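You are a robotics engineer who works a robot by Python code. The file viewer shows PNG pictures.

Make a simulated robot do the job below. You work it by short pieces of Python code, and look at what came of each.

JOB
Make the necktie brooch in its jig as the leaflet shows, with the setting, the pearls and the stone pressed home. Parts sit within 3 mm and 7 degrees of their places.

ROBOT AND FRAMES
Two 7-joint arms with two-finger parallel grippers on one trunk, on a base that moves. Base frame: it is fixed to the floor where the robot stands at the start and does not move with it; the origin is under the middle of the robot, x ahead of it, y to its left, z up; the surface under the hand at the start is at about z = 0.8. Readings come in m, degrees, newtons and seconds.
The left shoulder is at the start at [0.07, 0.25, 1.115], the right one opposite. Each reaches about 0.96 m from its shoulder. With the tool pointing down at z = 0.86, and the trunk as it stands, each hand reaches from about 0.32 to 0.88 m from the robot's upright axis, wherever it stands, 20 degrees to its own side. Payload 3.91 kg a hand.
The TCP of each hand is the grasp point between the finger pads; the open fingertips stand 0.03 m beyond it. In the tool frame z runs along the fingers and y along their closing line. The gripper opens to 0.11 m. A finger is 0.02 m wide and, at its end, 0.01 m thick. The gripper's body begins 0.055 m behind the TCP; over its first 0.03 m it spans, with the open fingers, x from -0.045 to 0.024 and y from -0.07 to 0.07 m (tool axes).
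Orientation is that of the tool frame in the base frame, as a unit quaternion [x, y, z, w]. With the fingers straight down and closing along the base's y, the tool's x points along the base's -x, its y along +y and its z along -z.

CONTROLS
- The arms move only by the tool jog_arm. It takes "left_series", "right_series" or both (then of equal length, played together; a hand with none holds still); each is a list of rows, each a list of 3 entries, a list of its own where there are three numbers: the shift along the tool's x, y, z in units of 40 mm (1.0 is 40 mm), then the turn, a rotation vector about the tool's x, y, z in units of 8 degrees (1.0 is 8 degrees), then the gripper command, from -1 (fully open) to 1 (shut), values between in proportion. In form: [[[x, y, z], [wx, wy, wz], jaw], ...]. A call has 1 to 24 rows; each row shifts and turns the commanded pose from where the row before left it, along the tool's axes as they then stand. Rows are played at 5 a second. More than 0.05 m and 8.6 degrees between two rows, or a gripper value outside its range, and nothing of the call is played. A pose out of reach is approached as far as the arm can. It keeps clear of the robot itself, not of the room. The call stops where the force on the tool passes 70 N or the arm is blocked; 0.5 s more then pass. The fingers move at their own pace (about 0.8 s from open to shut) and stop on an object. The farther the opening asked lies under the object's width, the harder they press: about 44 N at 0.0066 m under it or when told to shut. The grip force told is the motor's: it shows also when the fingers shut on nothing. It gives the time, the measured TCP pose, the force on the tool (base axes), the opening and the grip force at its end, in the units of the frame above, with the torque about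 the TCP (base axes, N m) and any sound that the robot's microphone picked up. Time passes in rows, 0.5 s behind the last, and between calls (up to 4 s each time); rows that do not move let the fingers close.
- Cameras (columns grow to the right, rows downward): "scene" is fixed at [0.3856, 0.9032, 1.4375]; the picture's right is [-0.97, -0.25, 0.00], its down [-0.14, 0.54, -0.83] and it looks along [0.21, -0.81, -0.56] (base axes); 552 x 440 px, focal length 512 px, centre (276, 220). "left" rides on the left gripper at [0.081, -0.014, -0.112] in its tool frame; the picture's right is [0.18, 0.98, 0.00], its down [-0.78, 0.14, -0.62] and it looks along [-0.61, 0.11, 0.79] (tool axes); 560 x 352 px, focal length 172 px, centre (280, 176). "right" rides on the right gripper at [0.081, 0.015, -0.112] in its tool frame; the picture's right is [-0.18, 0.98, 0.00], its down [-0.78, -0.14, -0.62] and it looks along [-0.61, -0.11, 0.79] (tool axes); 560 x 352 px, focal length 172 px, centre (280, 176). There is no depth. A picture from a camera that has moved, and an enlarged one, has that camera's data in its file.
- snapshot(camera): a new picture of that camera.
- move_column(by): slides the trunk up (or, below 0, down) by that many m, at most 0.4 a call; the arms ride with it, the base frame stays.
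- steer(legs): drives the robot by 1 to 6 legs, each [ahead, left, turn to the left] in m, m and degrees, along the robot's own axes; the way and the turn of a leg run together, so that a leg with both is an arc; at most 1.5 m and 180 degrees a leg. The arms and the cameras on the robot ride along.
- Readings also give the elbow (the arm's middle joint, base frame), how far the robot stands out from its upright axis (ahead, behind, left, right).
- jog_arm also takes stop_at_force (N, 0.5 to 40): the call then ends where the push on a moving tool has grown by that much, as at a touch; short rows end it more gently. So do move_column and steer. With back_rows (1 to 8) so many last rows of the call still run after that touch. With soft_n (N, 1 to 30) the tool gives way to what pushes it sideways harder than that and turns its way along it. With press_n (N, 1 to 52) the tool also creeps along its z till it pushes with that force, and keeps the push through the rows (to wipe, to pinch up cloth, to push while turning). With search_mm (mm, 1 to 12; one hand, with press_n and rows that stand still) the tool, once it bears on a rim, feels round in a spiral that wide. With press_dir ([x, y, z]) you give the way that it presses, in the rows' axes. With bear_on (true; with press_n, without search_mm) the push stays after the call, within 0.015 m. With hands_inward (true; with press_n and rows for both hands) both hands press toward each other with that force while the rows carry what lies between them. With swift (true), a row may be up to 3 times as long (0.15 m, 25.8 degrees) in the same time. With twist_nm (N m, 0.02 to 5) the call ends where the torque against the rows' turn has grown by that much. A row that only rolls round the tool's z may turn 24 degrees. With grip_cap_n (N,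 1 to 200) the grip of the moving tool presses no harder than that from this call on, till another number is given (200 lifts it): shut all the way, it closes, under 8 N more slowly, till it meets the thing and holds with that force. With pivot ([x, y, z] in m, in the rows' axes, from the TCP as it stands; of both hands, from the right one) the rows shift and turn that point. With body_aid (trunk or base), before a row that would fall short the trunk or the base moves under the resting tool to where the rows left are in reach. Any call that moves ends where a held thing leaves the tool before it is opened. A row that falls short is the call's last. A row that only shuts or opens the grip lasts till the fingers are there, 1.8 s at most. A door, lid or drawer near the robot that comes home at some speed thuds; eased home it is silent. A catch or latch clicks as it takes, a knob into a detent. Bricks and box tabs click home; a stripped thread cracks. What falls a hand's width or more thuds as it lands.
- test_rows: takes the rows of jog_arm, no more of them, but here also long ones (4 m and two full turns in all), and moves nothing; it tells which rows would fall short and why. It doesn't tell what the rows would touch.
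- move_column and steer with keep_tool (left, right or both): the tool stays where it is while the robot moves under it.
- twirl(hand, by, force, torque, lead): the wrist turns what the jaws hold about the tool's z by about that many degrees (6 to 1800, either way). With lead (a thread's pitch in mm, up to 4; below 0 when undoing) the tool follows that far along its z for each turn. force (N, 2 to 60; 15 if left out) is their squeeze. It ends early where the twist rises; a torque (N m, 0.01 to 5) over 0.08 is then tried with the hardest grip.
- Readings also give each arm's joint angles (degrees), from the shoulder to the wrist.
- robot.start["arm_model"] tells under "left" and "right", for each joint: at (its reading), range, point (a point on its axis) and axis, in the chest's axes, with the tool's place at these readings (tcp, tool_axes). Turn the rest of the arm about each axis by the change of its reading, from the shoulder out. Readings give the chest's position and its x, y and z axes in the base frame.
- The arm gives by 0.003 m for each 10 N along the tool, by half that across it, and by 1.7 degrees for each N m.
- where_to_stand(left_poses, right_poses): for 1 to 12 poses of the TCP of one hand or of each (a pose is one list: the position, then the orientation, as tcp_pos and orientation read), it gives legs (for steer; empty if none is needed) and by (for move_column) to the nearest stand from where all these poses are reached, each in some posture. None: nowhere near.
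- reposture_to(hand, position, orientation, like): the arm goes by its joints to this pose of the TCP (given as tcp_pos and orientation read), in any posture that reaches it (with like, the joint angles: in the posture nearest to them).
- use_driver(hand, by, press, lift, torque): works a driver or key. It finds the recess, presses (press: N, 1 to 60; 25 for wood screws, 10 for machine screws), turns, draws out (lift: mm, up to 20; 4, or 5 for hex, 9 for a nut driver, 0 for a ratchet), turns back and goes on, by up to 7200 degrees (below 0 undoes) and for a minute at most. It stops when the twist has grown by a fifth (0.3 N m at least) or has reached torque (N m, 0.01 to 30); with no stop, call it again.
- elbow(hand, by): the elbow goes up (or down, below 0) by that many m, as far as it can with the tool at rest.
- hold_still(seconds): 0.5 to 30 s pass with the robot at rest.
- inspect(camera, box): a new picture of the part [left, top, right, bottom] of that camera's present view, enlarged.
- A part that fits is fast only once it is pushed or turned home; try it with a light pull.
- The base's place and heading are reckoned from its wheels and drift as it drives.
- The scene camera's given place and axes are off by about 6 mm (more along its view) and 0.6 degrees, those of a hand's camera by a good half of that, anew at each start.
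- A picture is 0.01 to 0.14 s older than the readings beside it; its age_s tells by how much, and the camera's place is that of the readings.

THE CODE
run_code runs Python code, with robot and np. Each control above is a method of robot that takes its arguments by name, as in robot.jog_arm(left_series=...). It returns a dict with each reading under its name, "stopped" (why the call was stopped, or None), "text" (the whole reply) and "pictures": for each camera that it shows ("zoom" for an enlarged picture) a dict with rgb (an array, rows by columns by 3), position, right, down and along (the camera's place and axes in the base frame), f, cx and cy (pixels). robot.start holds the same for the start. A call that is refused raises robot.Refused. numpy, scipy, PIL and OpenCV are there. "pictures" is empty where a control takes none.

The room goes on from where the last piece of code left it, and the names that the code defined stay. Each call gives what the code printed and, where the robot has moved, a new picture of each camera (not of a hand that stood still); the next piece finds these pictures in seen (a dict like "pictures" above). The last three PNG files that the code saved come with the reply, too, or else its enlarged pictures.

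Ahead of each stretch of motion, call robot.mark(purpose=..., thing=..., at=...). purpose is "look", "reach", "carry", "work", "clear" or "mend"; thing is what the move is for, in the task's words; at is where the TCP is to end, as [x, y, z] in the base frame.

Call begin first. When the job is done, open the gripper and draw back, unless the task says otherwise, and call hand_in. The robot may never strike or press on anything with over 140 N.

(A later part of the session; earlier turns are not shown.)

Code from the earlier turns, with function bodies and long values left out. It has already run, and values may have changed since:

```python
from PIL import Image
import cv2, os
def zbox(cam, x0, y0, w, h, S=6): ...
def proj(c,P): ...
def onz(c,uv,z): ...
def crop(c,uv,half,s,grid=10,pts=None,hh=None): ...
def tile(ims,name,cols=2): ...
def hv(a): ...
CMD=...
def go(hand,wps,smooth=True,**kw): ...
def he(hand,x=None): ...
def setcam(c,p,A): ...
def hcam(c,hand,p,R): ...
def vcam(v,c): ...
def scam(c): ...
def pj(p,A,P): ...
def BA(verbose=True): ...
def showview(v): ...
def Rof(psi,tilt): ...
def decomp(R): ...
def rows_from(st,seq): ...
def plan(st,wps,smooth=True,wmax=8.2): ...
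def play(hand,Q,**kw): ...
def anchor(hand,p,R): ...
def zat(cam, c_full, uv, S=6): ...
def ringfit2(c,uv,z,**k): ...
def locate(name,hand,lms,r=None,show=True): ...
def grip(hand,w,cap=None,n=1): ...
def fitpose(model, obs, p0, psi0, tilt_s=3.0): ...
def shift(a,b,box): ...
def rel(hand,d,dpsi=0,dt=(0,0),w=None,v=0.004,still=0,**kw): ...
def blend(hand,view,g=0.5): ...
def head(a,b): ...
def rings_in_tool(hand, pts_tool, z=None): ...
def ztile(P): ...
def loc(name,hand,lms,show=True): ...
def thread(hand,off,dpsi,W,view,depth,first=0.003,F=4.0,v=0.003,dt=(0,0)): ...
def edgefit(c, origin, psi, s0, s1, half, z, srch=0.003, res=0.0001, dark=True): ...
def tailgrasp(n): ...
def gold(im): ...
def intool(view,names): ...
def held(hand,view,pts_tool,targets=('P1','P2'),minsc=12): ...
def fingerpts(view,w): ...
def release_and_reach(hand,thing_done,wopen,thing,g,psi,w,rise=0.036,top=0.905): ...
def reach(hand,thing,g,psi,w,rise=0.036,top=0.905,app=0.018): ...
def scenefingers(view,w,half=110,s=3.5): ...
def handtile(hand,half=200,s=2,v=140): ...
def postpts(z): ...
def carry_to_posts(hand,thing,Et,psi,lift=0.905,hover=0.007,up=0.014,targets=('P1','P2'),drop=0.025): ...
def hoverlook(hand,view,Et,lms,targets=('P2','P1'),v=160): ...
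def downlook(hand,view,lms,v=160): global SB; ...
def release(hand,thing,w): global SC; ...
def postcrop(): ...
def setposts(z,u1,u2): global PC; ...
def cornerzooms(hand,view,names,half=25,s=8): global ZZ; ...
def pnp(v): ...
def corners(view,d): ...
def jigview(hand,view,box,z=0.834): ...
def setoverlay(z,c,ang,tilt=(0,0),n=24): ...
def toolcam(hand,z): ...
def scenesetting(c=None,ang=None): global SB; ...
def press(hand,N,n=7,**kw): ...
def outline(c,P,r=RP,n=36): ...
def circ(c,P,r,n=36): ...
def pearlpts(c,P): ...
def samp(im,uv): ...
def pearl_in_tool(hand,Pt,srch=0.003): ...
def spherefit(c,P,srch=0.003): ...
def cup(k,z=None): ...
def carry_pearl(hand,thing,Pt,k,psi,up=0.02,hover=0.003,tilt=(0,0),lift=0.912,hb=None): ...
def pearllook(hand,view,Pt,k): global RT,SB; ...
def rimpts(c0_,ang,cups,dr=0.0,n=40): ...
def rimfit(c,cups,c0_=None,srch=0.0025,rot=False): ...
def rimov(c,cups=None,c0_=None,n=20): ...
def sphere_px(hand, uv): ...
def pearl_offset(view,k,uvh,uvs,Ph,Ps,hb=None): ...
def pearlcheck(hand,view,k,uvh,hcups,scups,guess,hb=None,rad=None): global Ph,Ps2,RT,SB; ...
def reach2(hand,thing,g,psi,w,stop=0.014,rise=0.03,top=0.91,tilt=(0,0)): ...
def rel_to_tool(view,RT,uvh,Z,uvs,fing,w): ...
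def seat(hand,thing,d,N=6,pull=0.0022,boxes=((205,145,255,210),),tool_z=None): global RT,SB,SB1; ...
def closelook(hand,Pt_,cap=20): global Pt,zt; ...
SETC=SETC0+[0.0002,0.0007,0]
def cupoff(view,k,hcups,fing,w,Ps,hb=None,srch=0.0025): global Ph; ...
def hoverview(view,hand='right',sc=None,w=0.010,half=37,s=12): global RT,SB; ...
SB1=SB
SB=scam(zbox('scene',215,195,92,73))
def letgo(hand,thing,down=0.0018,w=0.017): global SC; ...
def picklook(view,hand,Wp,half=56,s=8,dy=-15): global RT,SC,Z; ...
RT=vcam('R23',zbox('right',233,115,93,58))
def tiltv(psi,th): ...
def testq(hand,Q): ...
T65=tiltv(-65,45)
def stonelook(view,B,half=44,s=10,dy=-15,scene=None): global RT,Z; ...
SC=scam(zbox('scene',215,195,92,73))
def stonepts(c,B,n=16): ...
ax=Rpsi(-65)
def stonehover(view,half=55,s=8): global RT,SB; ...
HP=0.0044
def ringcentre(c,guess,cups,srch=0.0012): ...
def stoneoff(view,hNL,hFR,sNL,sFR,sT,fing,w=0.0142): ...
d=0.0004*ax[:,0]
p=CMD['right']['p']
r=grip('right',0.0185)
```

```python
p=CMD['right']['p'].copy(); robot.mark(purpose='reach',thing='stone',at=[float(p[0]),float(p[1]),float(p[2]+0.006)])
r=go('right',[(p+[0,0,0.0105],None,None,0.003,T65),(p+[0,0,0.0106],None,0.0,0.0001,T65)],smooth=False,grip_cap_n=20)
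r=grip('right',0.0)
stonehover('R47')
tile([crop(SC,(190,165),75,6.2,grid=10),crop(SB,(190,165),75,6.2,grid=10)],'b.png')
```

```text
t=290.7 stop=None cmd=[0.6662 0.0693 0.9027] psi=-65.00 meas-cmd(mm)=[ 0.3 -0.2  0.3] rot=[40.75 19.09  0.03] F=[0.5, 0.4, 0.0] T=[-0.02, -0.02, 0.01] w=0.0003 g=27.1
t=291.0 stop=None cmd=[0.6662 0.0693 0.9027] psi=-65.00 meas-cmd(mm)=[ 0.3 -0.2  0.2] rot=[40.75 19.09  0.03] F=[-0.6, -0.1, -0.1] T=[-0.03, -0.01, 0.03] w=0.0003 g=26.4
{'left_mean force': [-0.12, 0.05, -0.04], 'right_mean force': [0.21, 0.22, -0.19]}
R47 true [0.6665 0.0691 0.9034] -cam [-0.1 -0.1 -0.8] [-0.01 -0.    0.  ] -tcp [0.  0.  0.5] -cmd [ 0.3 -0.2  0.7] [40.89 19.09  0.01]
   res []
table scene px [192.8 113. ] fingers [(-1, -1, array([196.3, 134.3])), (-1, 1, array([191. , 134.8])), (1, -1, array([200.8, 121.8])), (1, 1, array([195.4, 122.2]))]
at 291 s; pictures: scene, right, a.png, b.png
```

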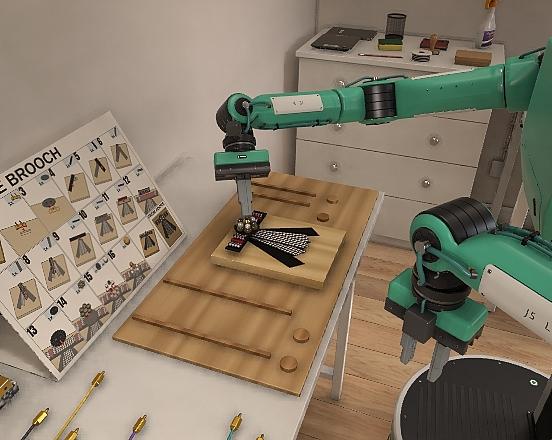

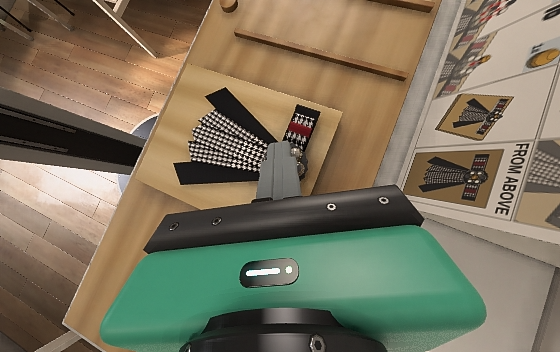

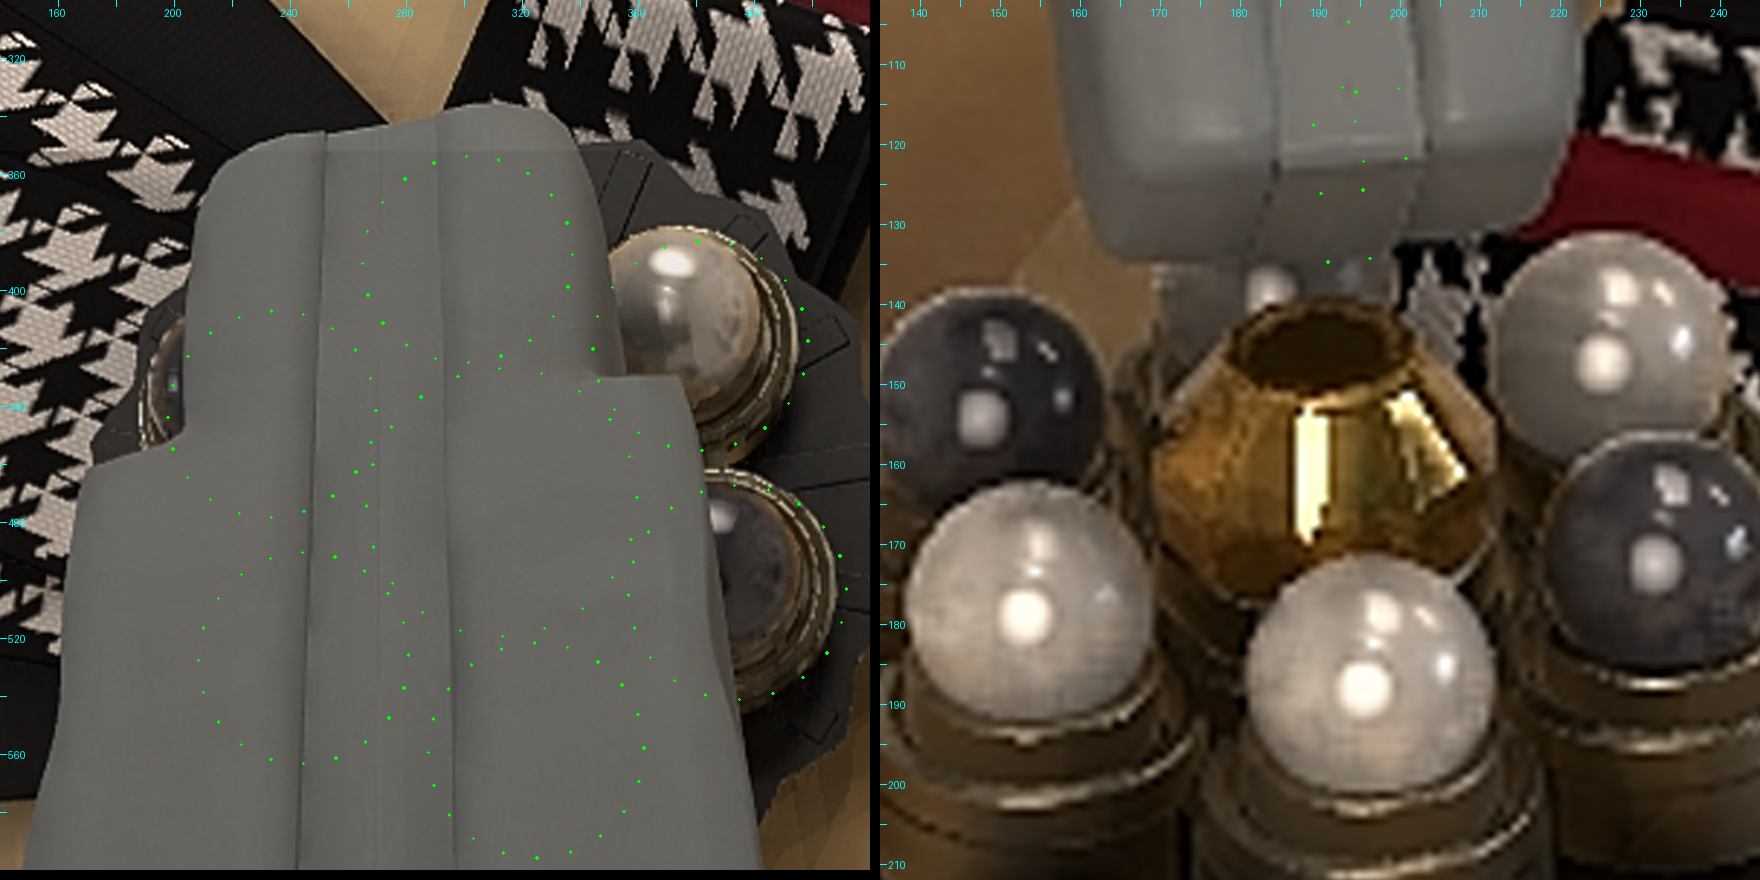

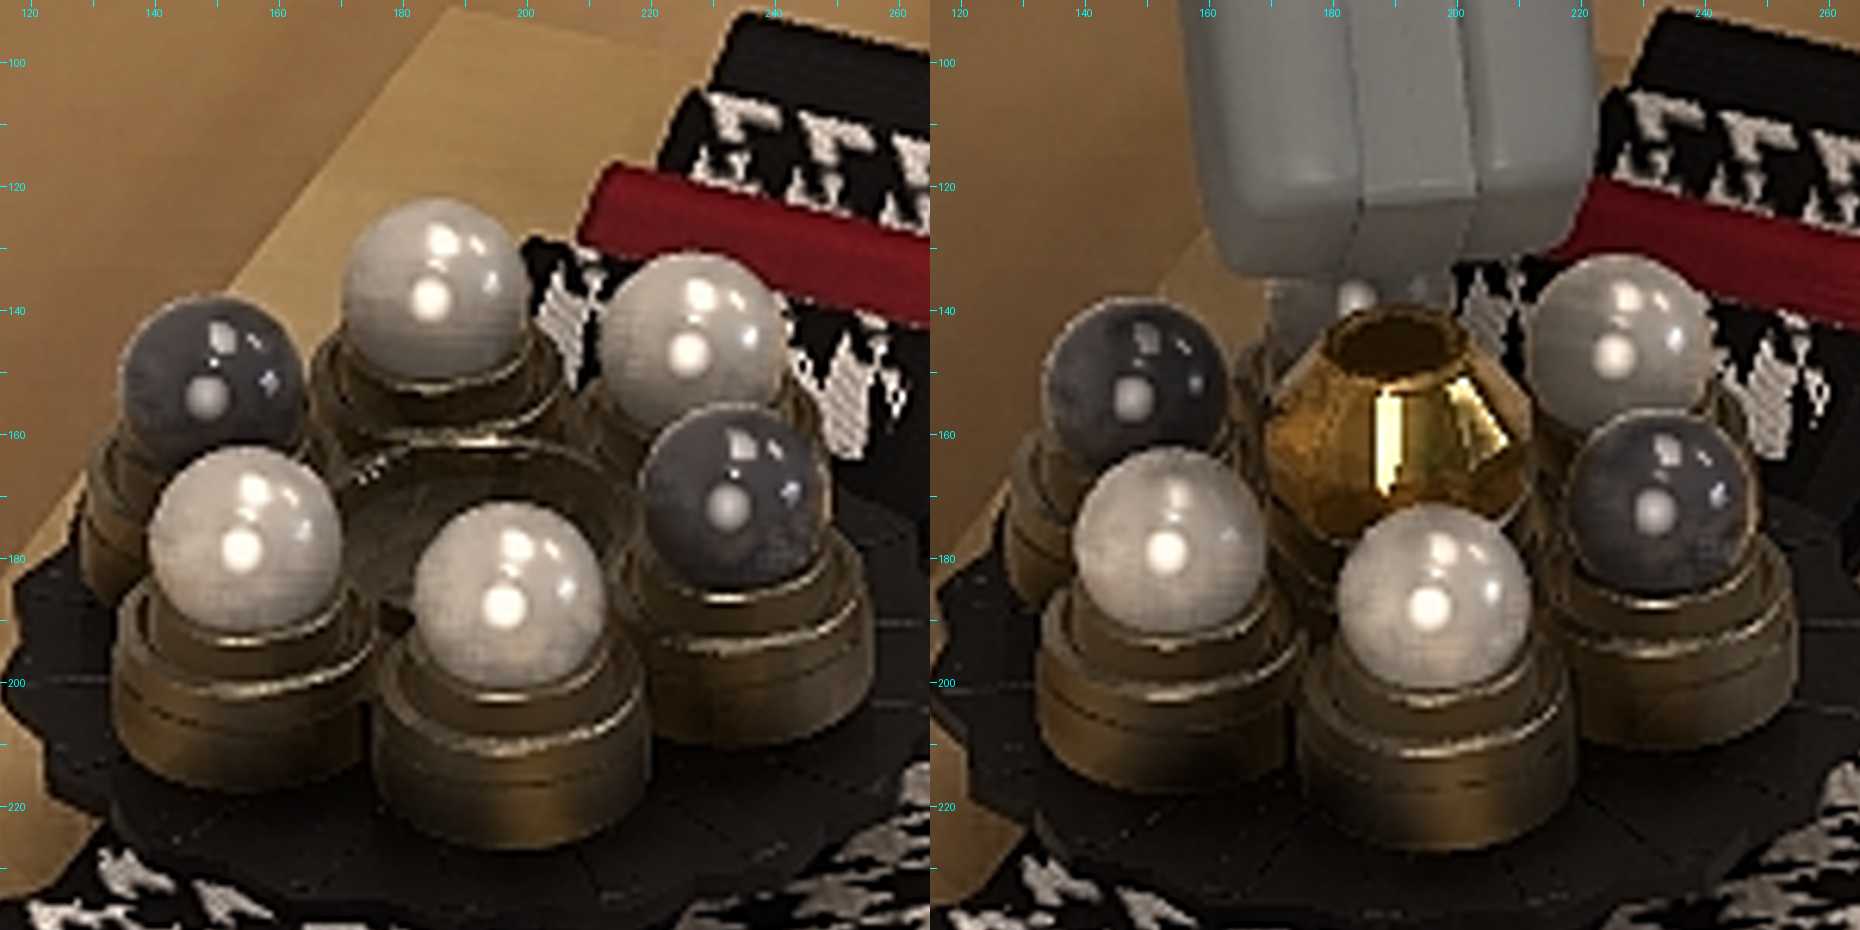

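```python
def avgtile(n=6):
    cs_=[zbox('scene',215,195,92,73) for _ in range(n)]; c=dict(cs_[0]); c['rgb']=np.mean([x['rgb'] for x in cs_],0).round().astype(np.uint8); return scam(c)
SA2=avgtile()
def cen(c,uv,r=4.5):
    im=c['rgb'].astype(float).mean(2); u,v=uv
    for _ in range(4):
        ys,xs=np.mgrid[int(v-7):int(v+8),int(u-7):int(u+8)]; m=((xs+.5-u)**2+(ys+.5-v)**2)<r*r; a=im[ys,xs]; t=(a[m].max()+a[m].min())/2
        w=np.clip((a-t)/(a[m].max()-t)*2,0,1)*m; u=((xs+.5)*w).sum()/w.sum(); v=((ys+.5)*w).sum()/w.sum()
    return np.array([u,v])
H={'cF':(148.5,153.9),'cFL':(154,178.5),'cNL':(196.5,187.7),'cN':(232.8,171.7),'cNR':(226.4,146.8)}
for k,uv in H.items(): a=cen(SC,uv); b=cen(SA2,uv); print(k,np.round(a,2),np.round(b-a,2))
def ecc(a,b,box):
    x0,y0,x1,y1=box; A=cv2.cvtColor(a['rgb'],cv2.COLOR_RGB2GRAY).astype(np.float32);B=cv2.cvtColor(b['rgb'],cv2.COLOR_RGB2GRAY).astype(np.float32)
    M=np.array([[1,0,x0],[0,1,y0]],np.float32); cc,M=cv2.findTransformECC(A[y0:y1,x0:x1],B,M,cv2.MOTION_TRANSLATION,(3,100,1e-6),None,3); return np.round(M[:,2]-[x0,y0],2),round(cc,2)
for n,b in {'cupFL':(130,198,176,222),'cupNL':(174,206,222,230),'cupN':(218,191,260,214),'bowL':(110,228,200,262),'bowR':(225,92,275,128)}.items(): print(n,ecc(SC,SA2,b))
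# stone against the ring at release (R46 hand picture)
R46=vcam('R46',zbox('right',233,85,93,117)); 
pN=onz(R46,np.array((282.3,359.3)),SETC[2]+HP); pF=onz(R46,np.array((306.6,543.3)),SETC[2]+HP); Ph=(pN+pF)/2
print('stone-ring by hand camera',[np.round((onz(R46,np.array((289.4,440.6)),SETC[2]+HP+h)-Ph)*1000,2) for h in (0.0055,0.0060,0.0065)])
tile([crop(SC,(190,170),70,6.6,grid=10),crop(SA2,(189,170),70,6.6,grid=10)],'a.png')
```

```text
cF [148.38 153.43] [-0.9  0.5]
cFL [153.94 178.59] [-0.8   0.32]
cNL [196.31 187.75] [-0.7   0.21]
cN [232.55 171.41] [-0.66  0.88]
cNR [226.16 146.61] [-0.59  0.45]
cupFL (array([-0.95,  0.41]), 0.96)
cupNL (array([-0.63,  0.41]), 0.98)
cupN (array([-0.96,  0.63]), 0.97)
bowL (array([-0.64,  1.38]), 0.97)
bowR (array([-1.31, -0.35]), 0.99)
stone-ring by hand camera [array([-0.27,  0.34,  5.5 ]), array([-0.18,  0.25,  6.  ]), array([-0.09,  0.16,  6.5 ])]
at 291 s; pictures: a.png
```

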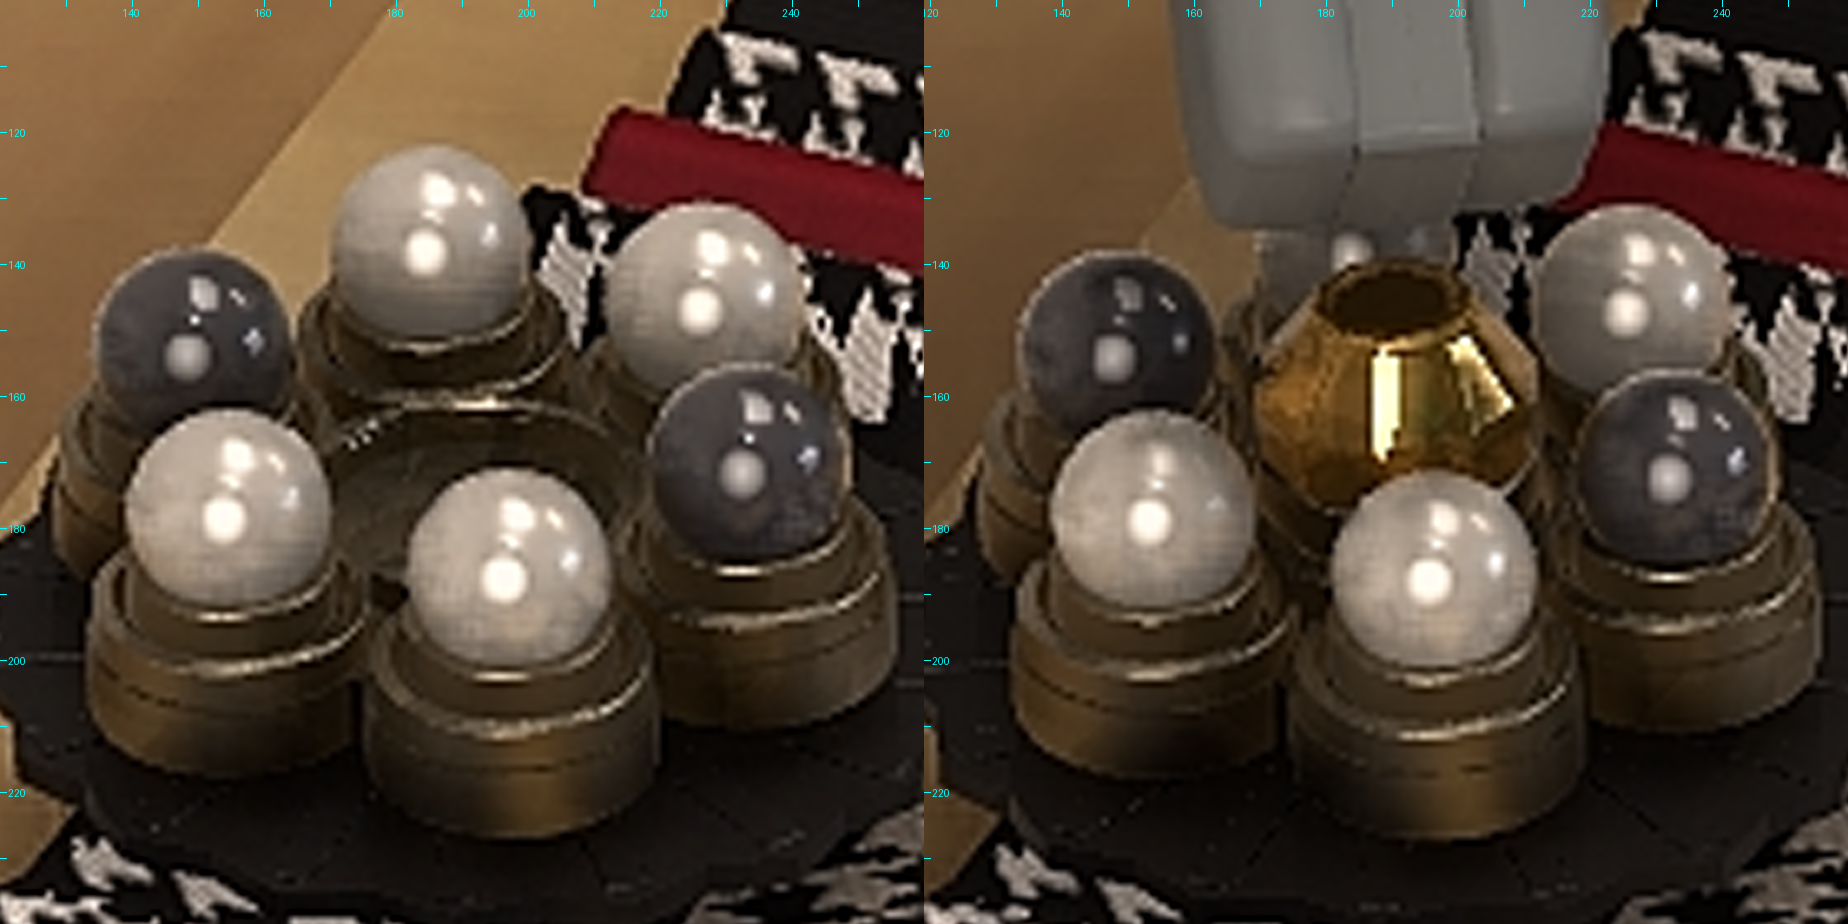

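```python
P0=CMD['right']['p'].copy()-0.0002*ax[:,0]+0.0004*ax[:,1]   # command that puts the corner over the ring's centre, 10.8 mm over the pearls' centres
def repress(k,first=False,N=6,purpose='mend',thing=None):
    global SB,SB1
    st=CMD['right']; tgt=P0+(cup(k)-SETC); tgt[2]=P0[2]-0.002
    robot.mark(purpose=purpose,thing=thing or 'pearl',at=[float(tgt[0]),float(tgt[1]),float(P0[2]-0.0055)])
    p=st['p'].copy(); wps=[]
    if not first: wps.append((np.r_[p[:2],P0[2]-0.0005],None,None,0.004,T65))
    wps+=[(np.r_[tgt[:2],P0[2]-0.0005],None,None,0.010,T65),(tgt,None,None,0.004,T65)]
    r=go('right',wps)
    SB1=avgtile(2)
    r=rel('right',[0,0,-0.010],v=0.0012,stop_at_force=N)
    if r['stopped']: st['p'][2]=r['right_tcp_pos'][2]
    SB=avgtile(3)
    tile([crop(SB1,(190,165),75,6.2,grid=10),crop(SB,(190,165),75,6.2,grid=10)],'a.png'); return r
r=repress('cN',first=True,thing='dark pearl')
def relpearls(A,B):
    out={}
    for k,uv in H.items():
        a=cen(A,uv); b=cen(B,a); out[k]=np.round(b-a,2)
    print(out)
relpearls(SA2,SB)
```

```text
t=292.2 stop=None cmd=[0.6511 0.0706 0.9007] psi=-65.00 meas-cmd(mm)=[-1.  -1.1  0.1] rot=[40.68 18.98 -0.07] F=[-0.4, -0.6, -0.2] T=[-0.01, -0.01, 0.04] w=0.0003 g=26.8
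t=294.4 stop=stopped in row 8 (right hand): the force on the tool changed by as much as was asked; the commanded pose now lies on the row's line, as far along as the tool got cmd=[0.6511 0.0706 0.8907] psi=-65.00 meas-cmd(mm)=[0.8 0.1 5.4] rot=[40.75 19.09  0.03] F=[-0.4, 0.1, 0.3] T=[0.0, 0.0, 0.04] w=0.0003 g=26.9
{'heard': 'snap, snap'}
{'cF': array([-4.54, -2.33]), 'cFL': array([ 0.83, -0.38]), 'cNL': array([ 2.84, -0.47]), 'cN': array([-3.04, -0.81]), 'cNR': array([ 1.58, -2.27])}
at 294 s; pictures: scene, right, a.png
```

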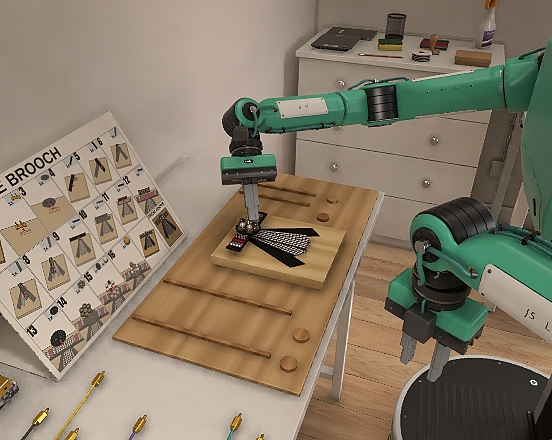

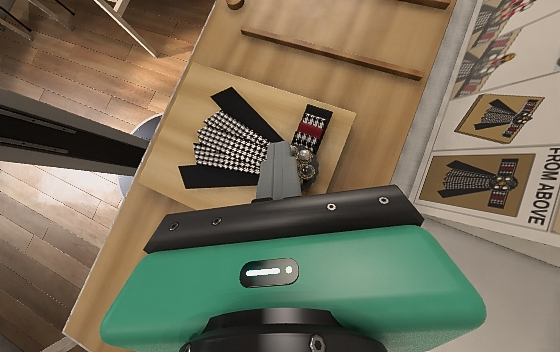

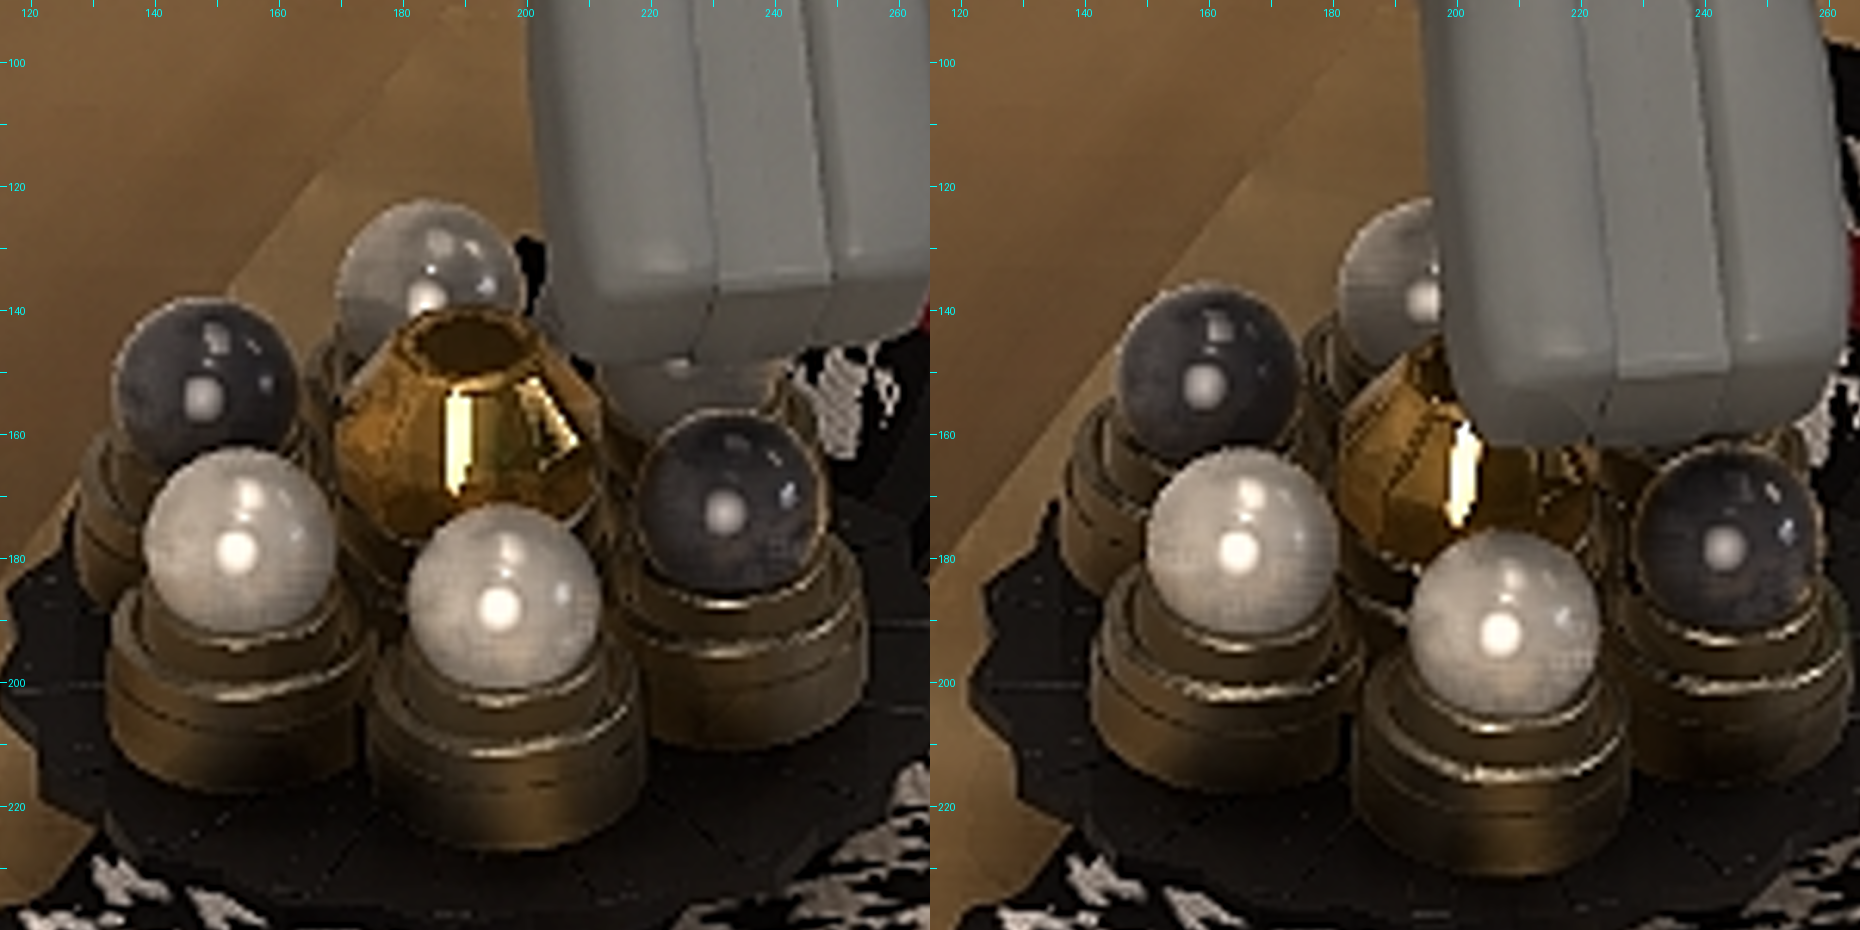

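```python
mz=scam(zbox('scene',205,195,138,110))
Image.fromarray(mz['rgb']).crop((0,0,830,660)).resize((1660,1320),Image.BICUBIC).save('a.png')
hz=zbox('right',150,70,186,117); Image.fromarray(hz['rgb']).save('b.png')
```

```text
at 294 s; pictures: a.png, b.png
```

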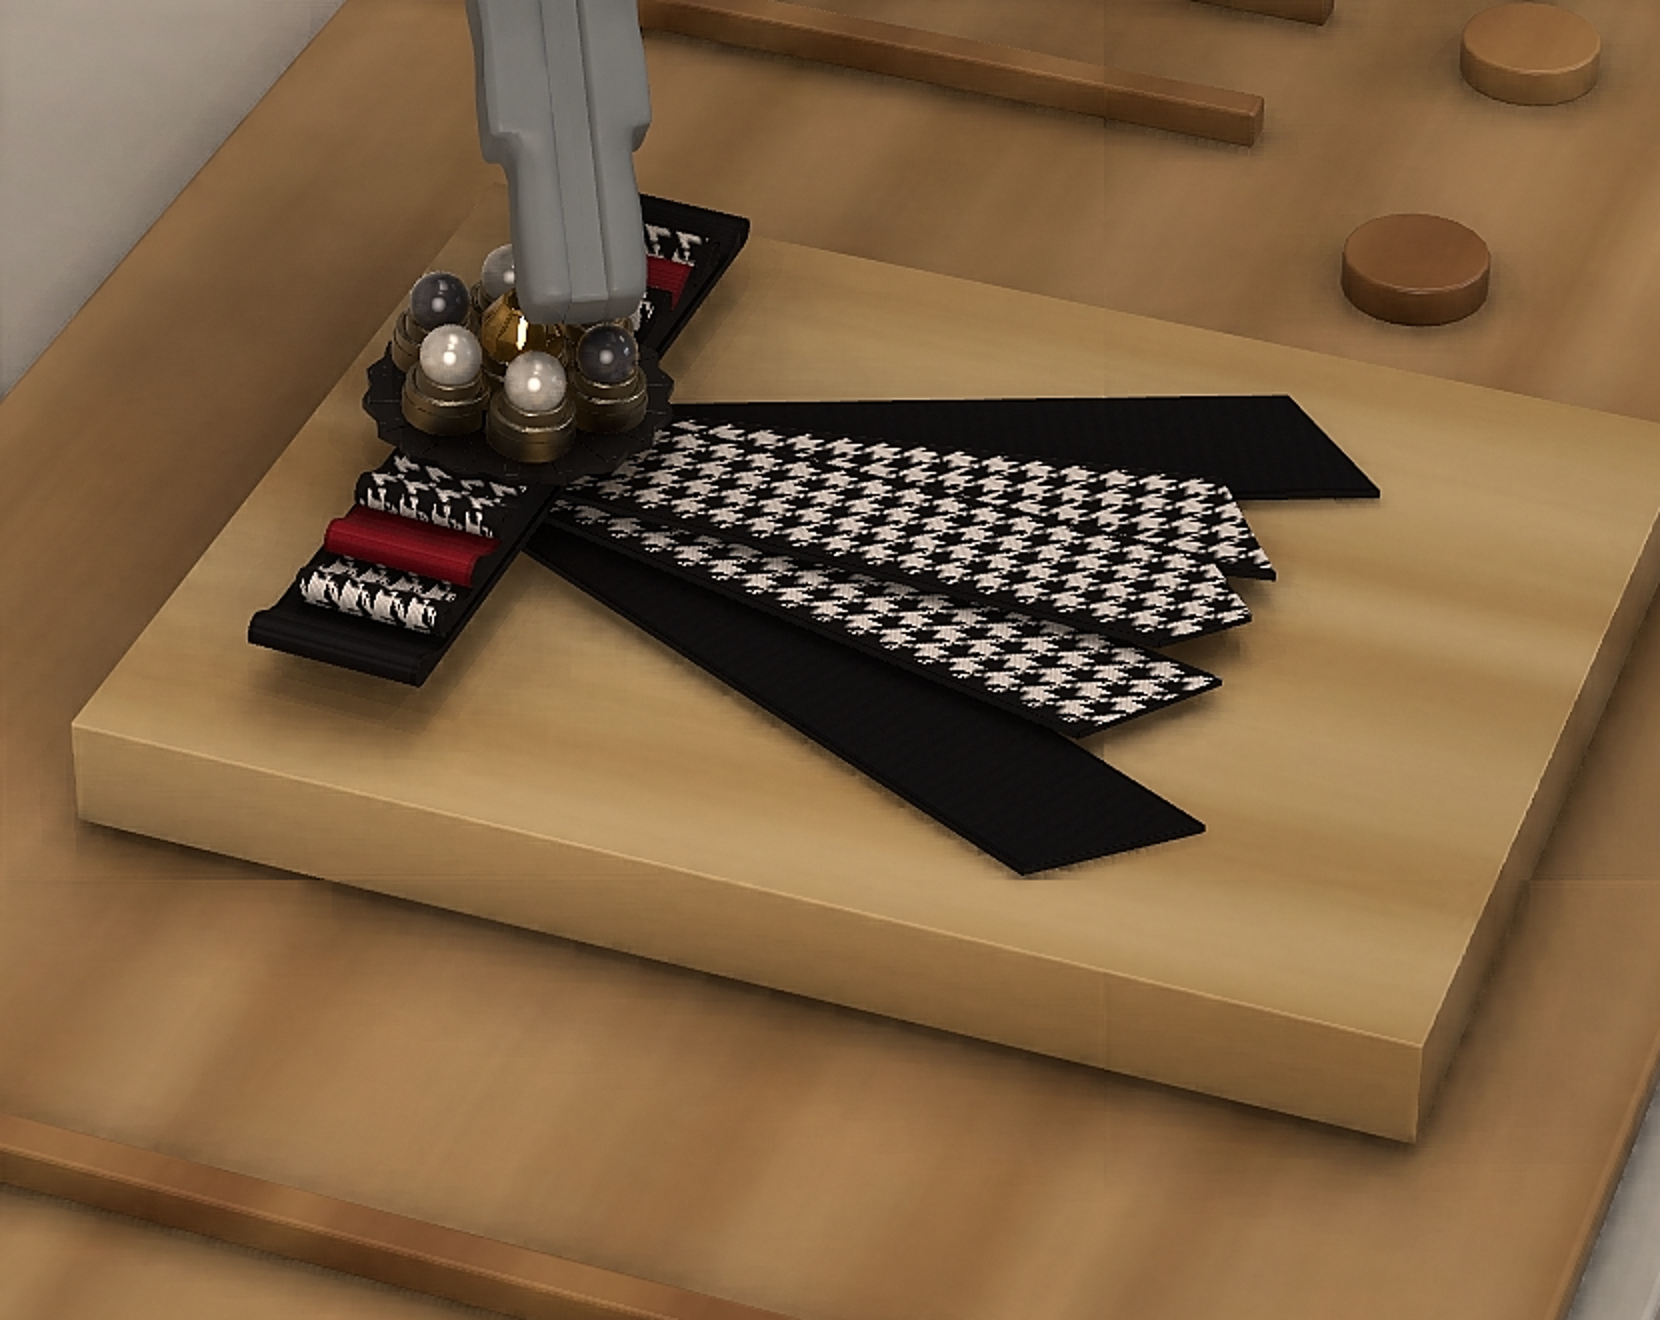

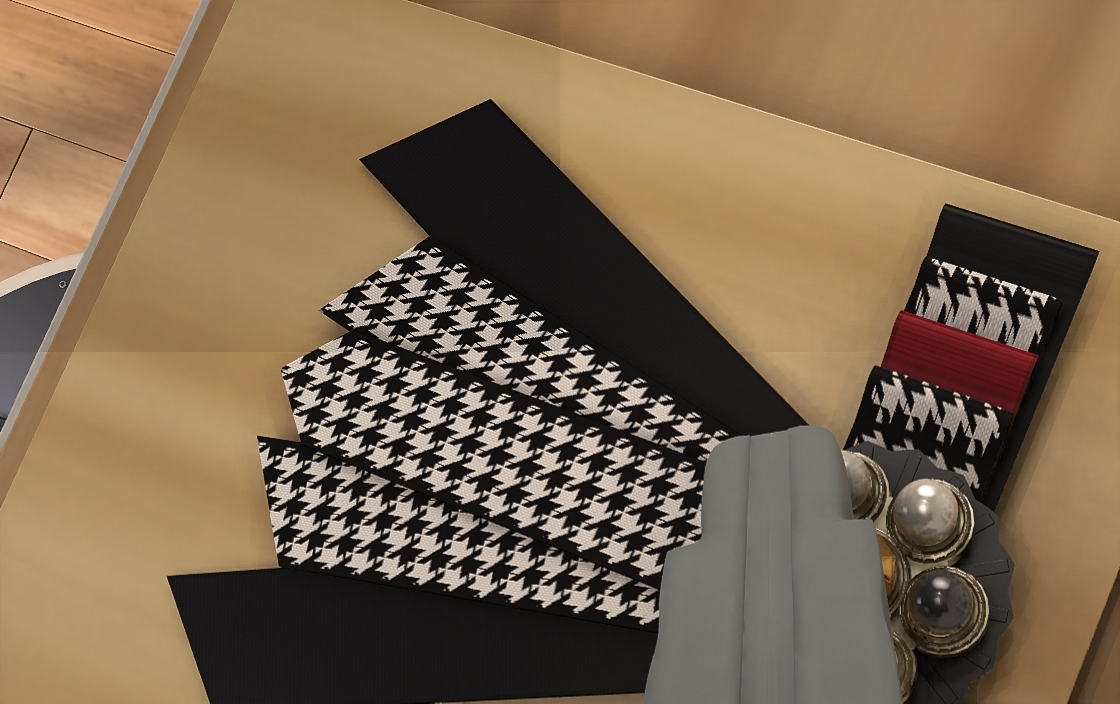

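```python
robot.mark(purpose='reach',thing='stone',at=[float(P0[0]),float(P0[1]),float(P0[2]-0.005)])
p=CMD['right']['p'].copy()
r=go('right',[(np.r_[p[:2],P0[2]],None,None,0.0025,T65),(P0,None,None,0.008,T65)])
SB=avgtile(3)
tile([crop(SA2,(190,170),75,6.2,grid=10),crop(SB,(190,170),75,6.2,grid=10)],'a.png')
for n,b in {'cupFL':(130,198,176,222),'cupNL':(174,206,222,230),'cupN':(218,191,260,214),'bowL':(110,228,200,262),'bowR':(225,92,275,128)}.items():
    try: print(n,ecc(SA2,SB,b))
    except Exception as e: print(n,'no fit')
```

```text
t=296.0 stop=None cmd=[0.6666 0.0693 0.9027] psi=-65.00 meas-cmd(mm)=[ 0.9  0.4 -0.6] rot=[40.94 18.96  0.03] F=[0.6, 0.0, 0.7] T=[0.01, 0.03, 0.0] w=0.0003 g=26.9
cupFL (array([2.52, 0.09]), 0.98)
cupNL (array([2.63, 0.93]), 0.97)
cupN (array([2.95, 1.2 ]), 0.96)
bowL (array([2.64, 0.22]), 0.98)
bowR (array([1.7 , 1.12]), 0.99)
at 296 s; pictures: scene, right, a.png
```

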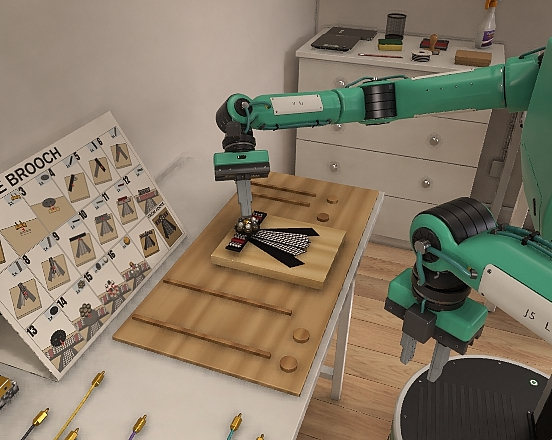

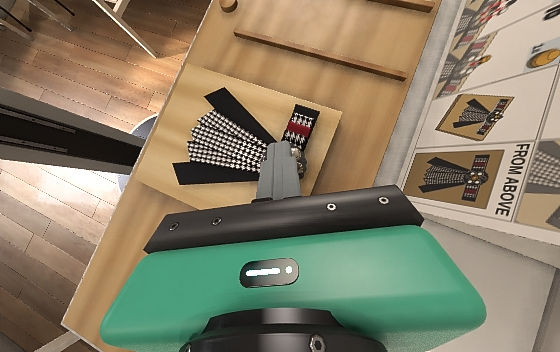

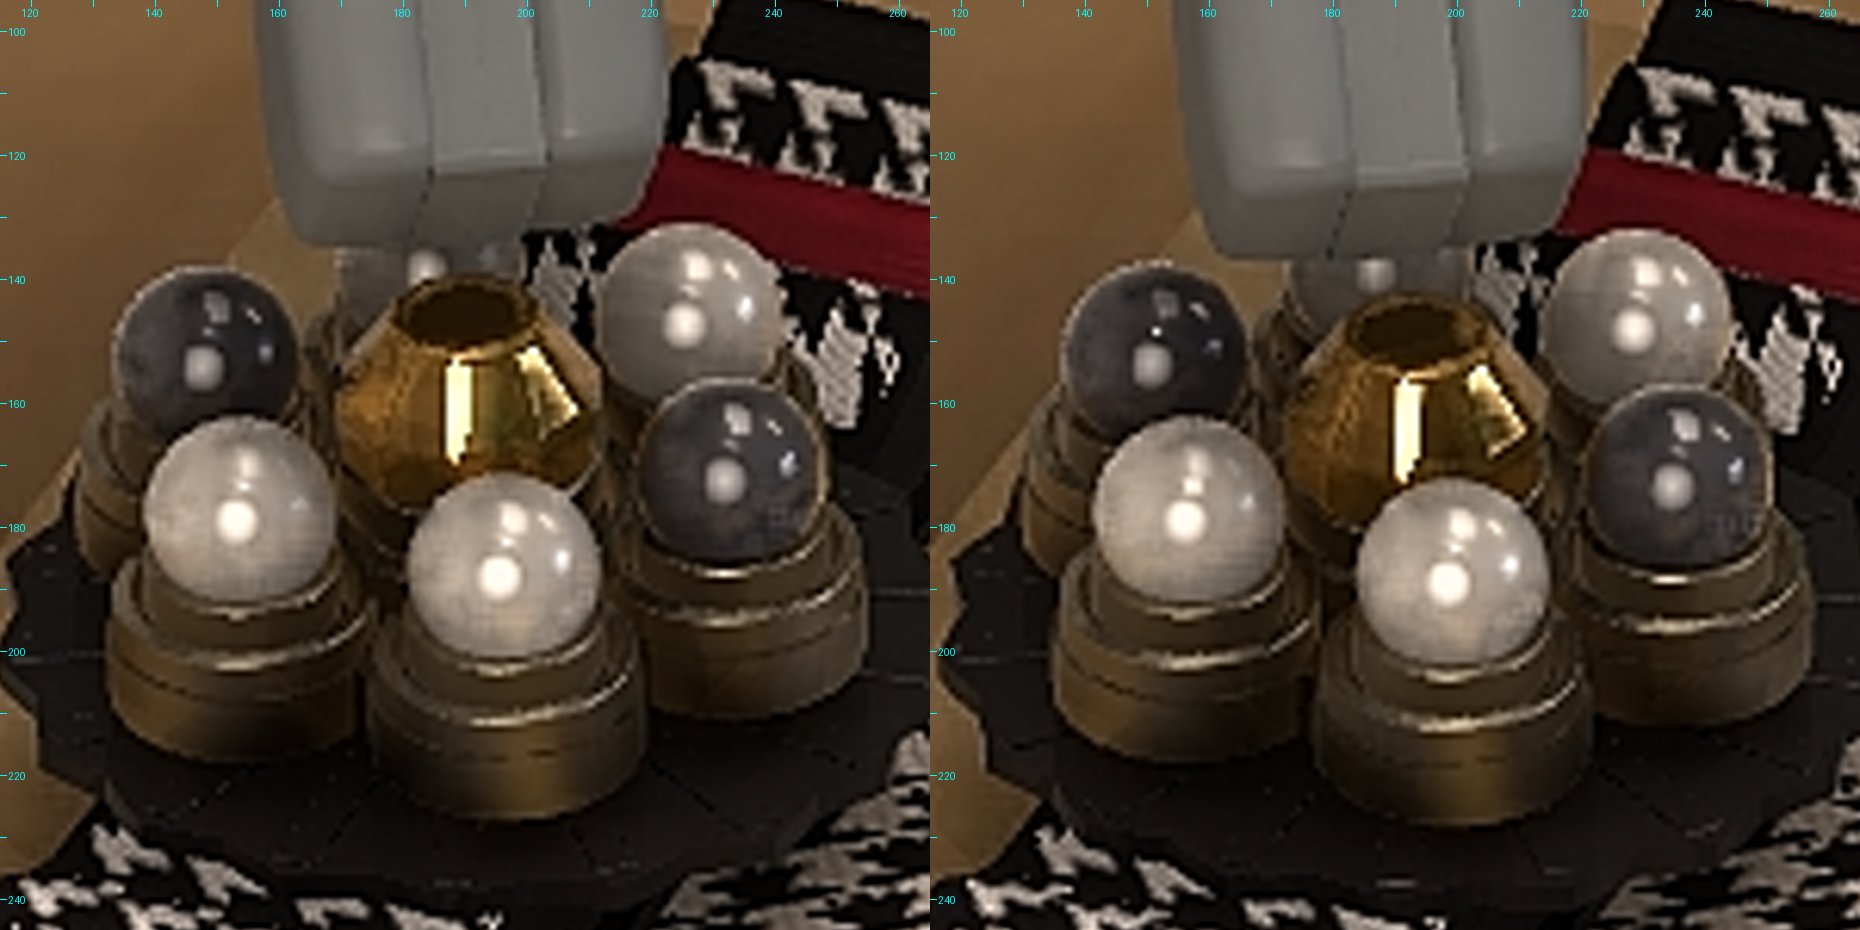

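```python
SB1=SB
robot.mark(purpose='work',thing='stone',at=[float(P0[0]),float(P0[1]),float(P0[2]-0.0055)])
r=rel('right',[0,0,-0.011],v=0.0012,stop_at_force=9)
if r['stopped']: CMD['right']['p'][2]=r['right_tcp_pos'][2]
SB=avgtile(3)
tile([crop(SB1,(190,170),75,6.2,grid=10),crop(SB,(190,170),75,6.2,grid=10)],'a.png')
for n,b in {'cupFL':(130,198,176,222),'cupNL':(174,206,222,230),'cupN':(218,191,260,214),'bowL':(110,228,200,262),'bowR':(225,92,275,128),'stone':(180,156,212,170)}.items():
    try: print(n,ecc(SB1,SB,b))
    except Exception as e: print(n,'no fit')
```

```text
t=298.6 stop=stopped in row 10 (right hand): the force on the tool changed by as much as was asked; the commanded pose now lies on the row's line, as far along as the tool got cmd=[0.6666 0.0693 0.8917] psi=-65.00 meas-cmd(mm)=[1.3 0.7 5.3] rot=[41.2  19.11  0.06] F=[0.3, 0.4, 1.7] T=[0.02, 0.0, 0.01] w=0.0003 g=26.5
cupFL (array([-1.85, -0.36]), 0.98)
cupNL (array([-1.87, -1.34]), 0.97)
cupN (array([-2.1 , -1.73]), 0.96)
bowL (array([-2.17,  0.02]), 0.99)
bowR (array([-1.8, -0.7]), 0.99)
stone (array([-2.71, -0.95]), 0.93)
at 299 s; pictures: scene, right, a.png
```

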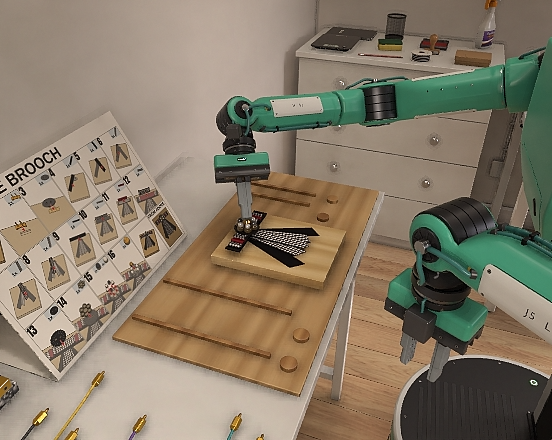

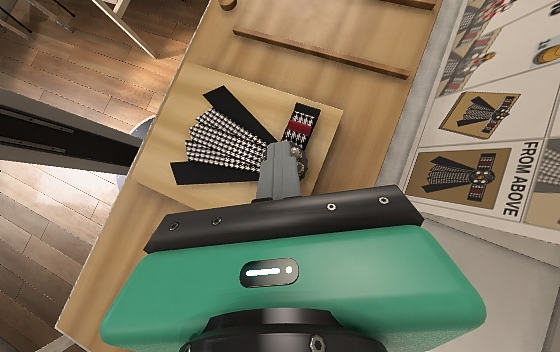

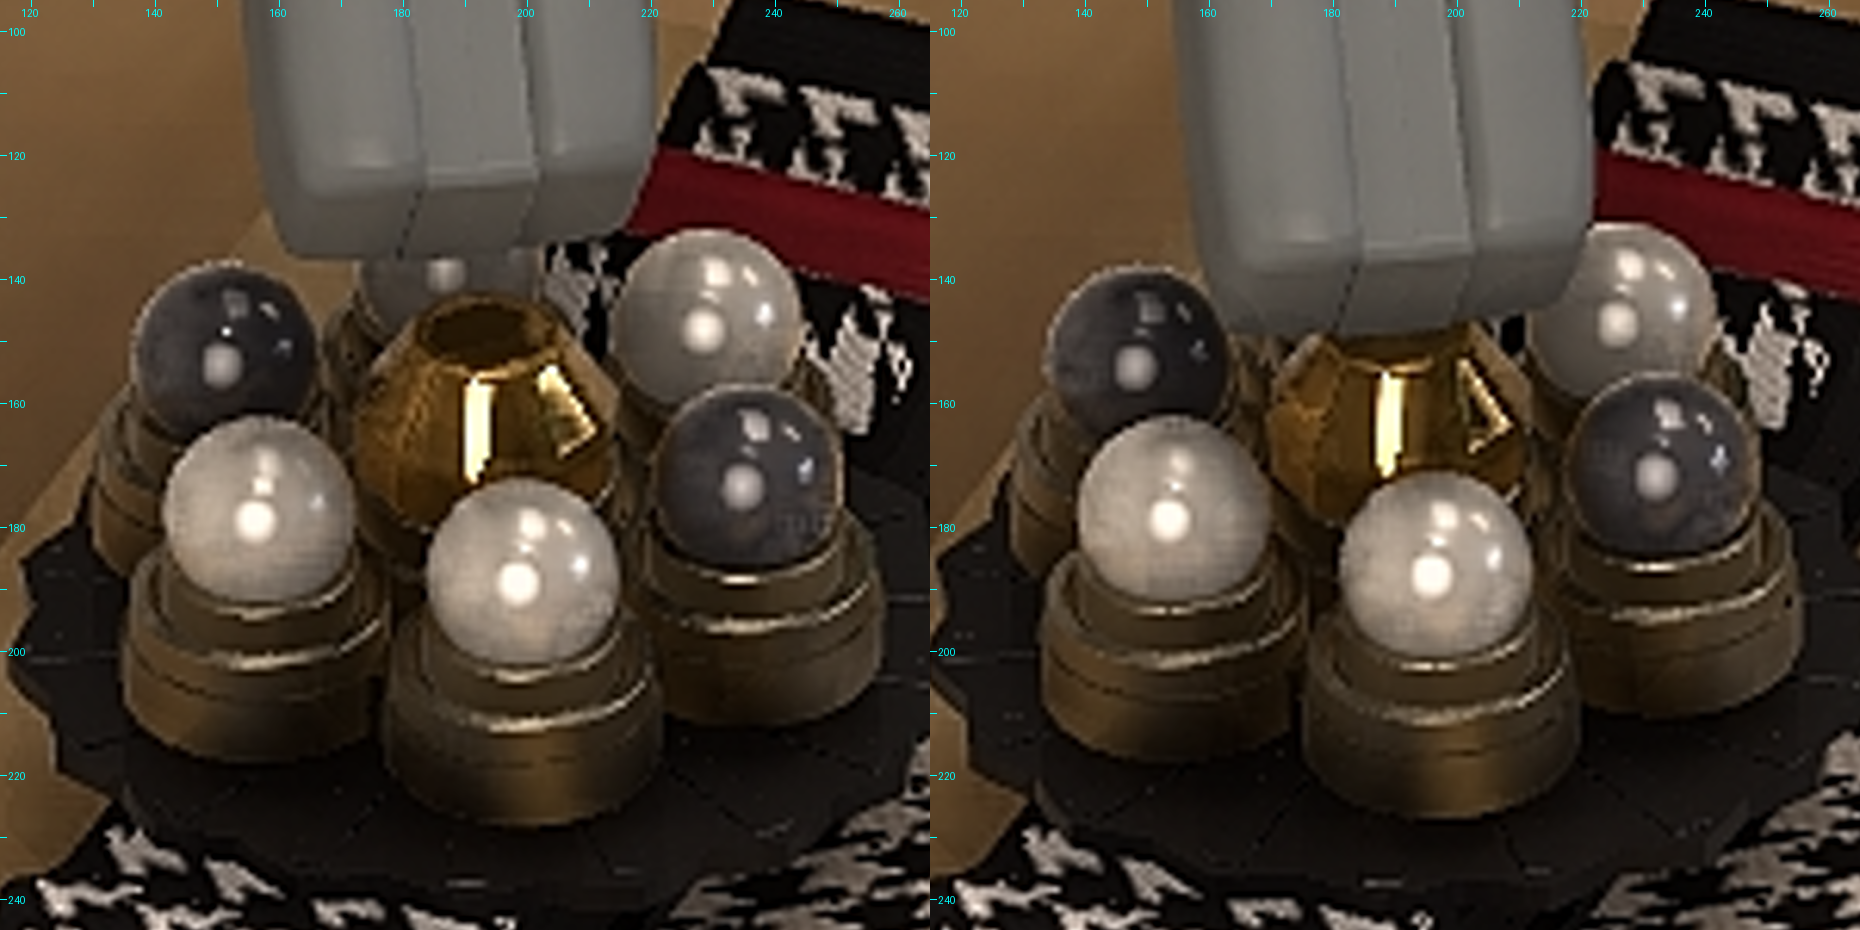

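```python
C=np.array([0.6620,0.0812,0.0]); SLEV=SB
robot.mark(purpose='mend',thing='pearls',at=[0.662,0.0812,0.8985])
p=CMD['right']['p'].copy()
r=go('right',[(np.r_[p[:2],0.9045],None,None,0.004,T65),(np.r_[(p[:2]+C[:2])/2,0.909],-50,0.026,0.01,T65/2),(np.r_[C[:2],0.9065],-35,0.026,0.01),(np.r_[C[:2],0.9035],-35,0.026,0.004)])
c0=loc('R48','right',[],False); RT=vcam('R48',zbox('right',233,85,93,117)); SB=avgtile(2)
tile([crop(RT,(285,400),150,3,grid=20,pts=rimov(RT)),crop(SB,(190,155),80,5.6,grid=10,pts=[proj(SB,P) for P in fingerpts('R48',0.026)])],'a.png')
```

```text
t=301.2 stop=None cmd=[0.662  0.0812 0.9035] psi=-35.00 meas-cmd(mm)=[ 0.7  1.1 -0.7] rot=[ 0.03  0.11 -0.17] F=[0.4, 0.4, -0.3] T=[0.01, -0.01, 0.0] w=0.026 g=0.1
R48 true [0.6622 0.0817 0.9029] -cam [ 0.8  1.  -0.2] [ 0.    0.   -0.01] -tcp [-0.5 -0.6  0.1] -cmd [ 0.2  0.5 -0.6] [-0.01  0.06 -0.09]
   res []
at 301 s; pictures: scene, right, a.png
```

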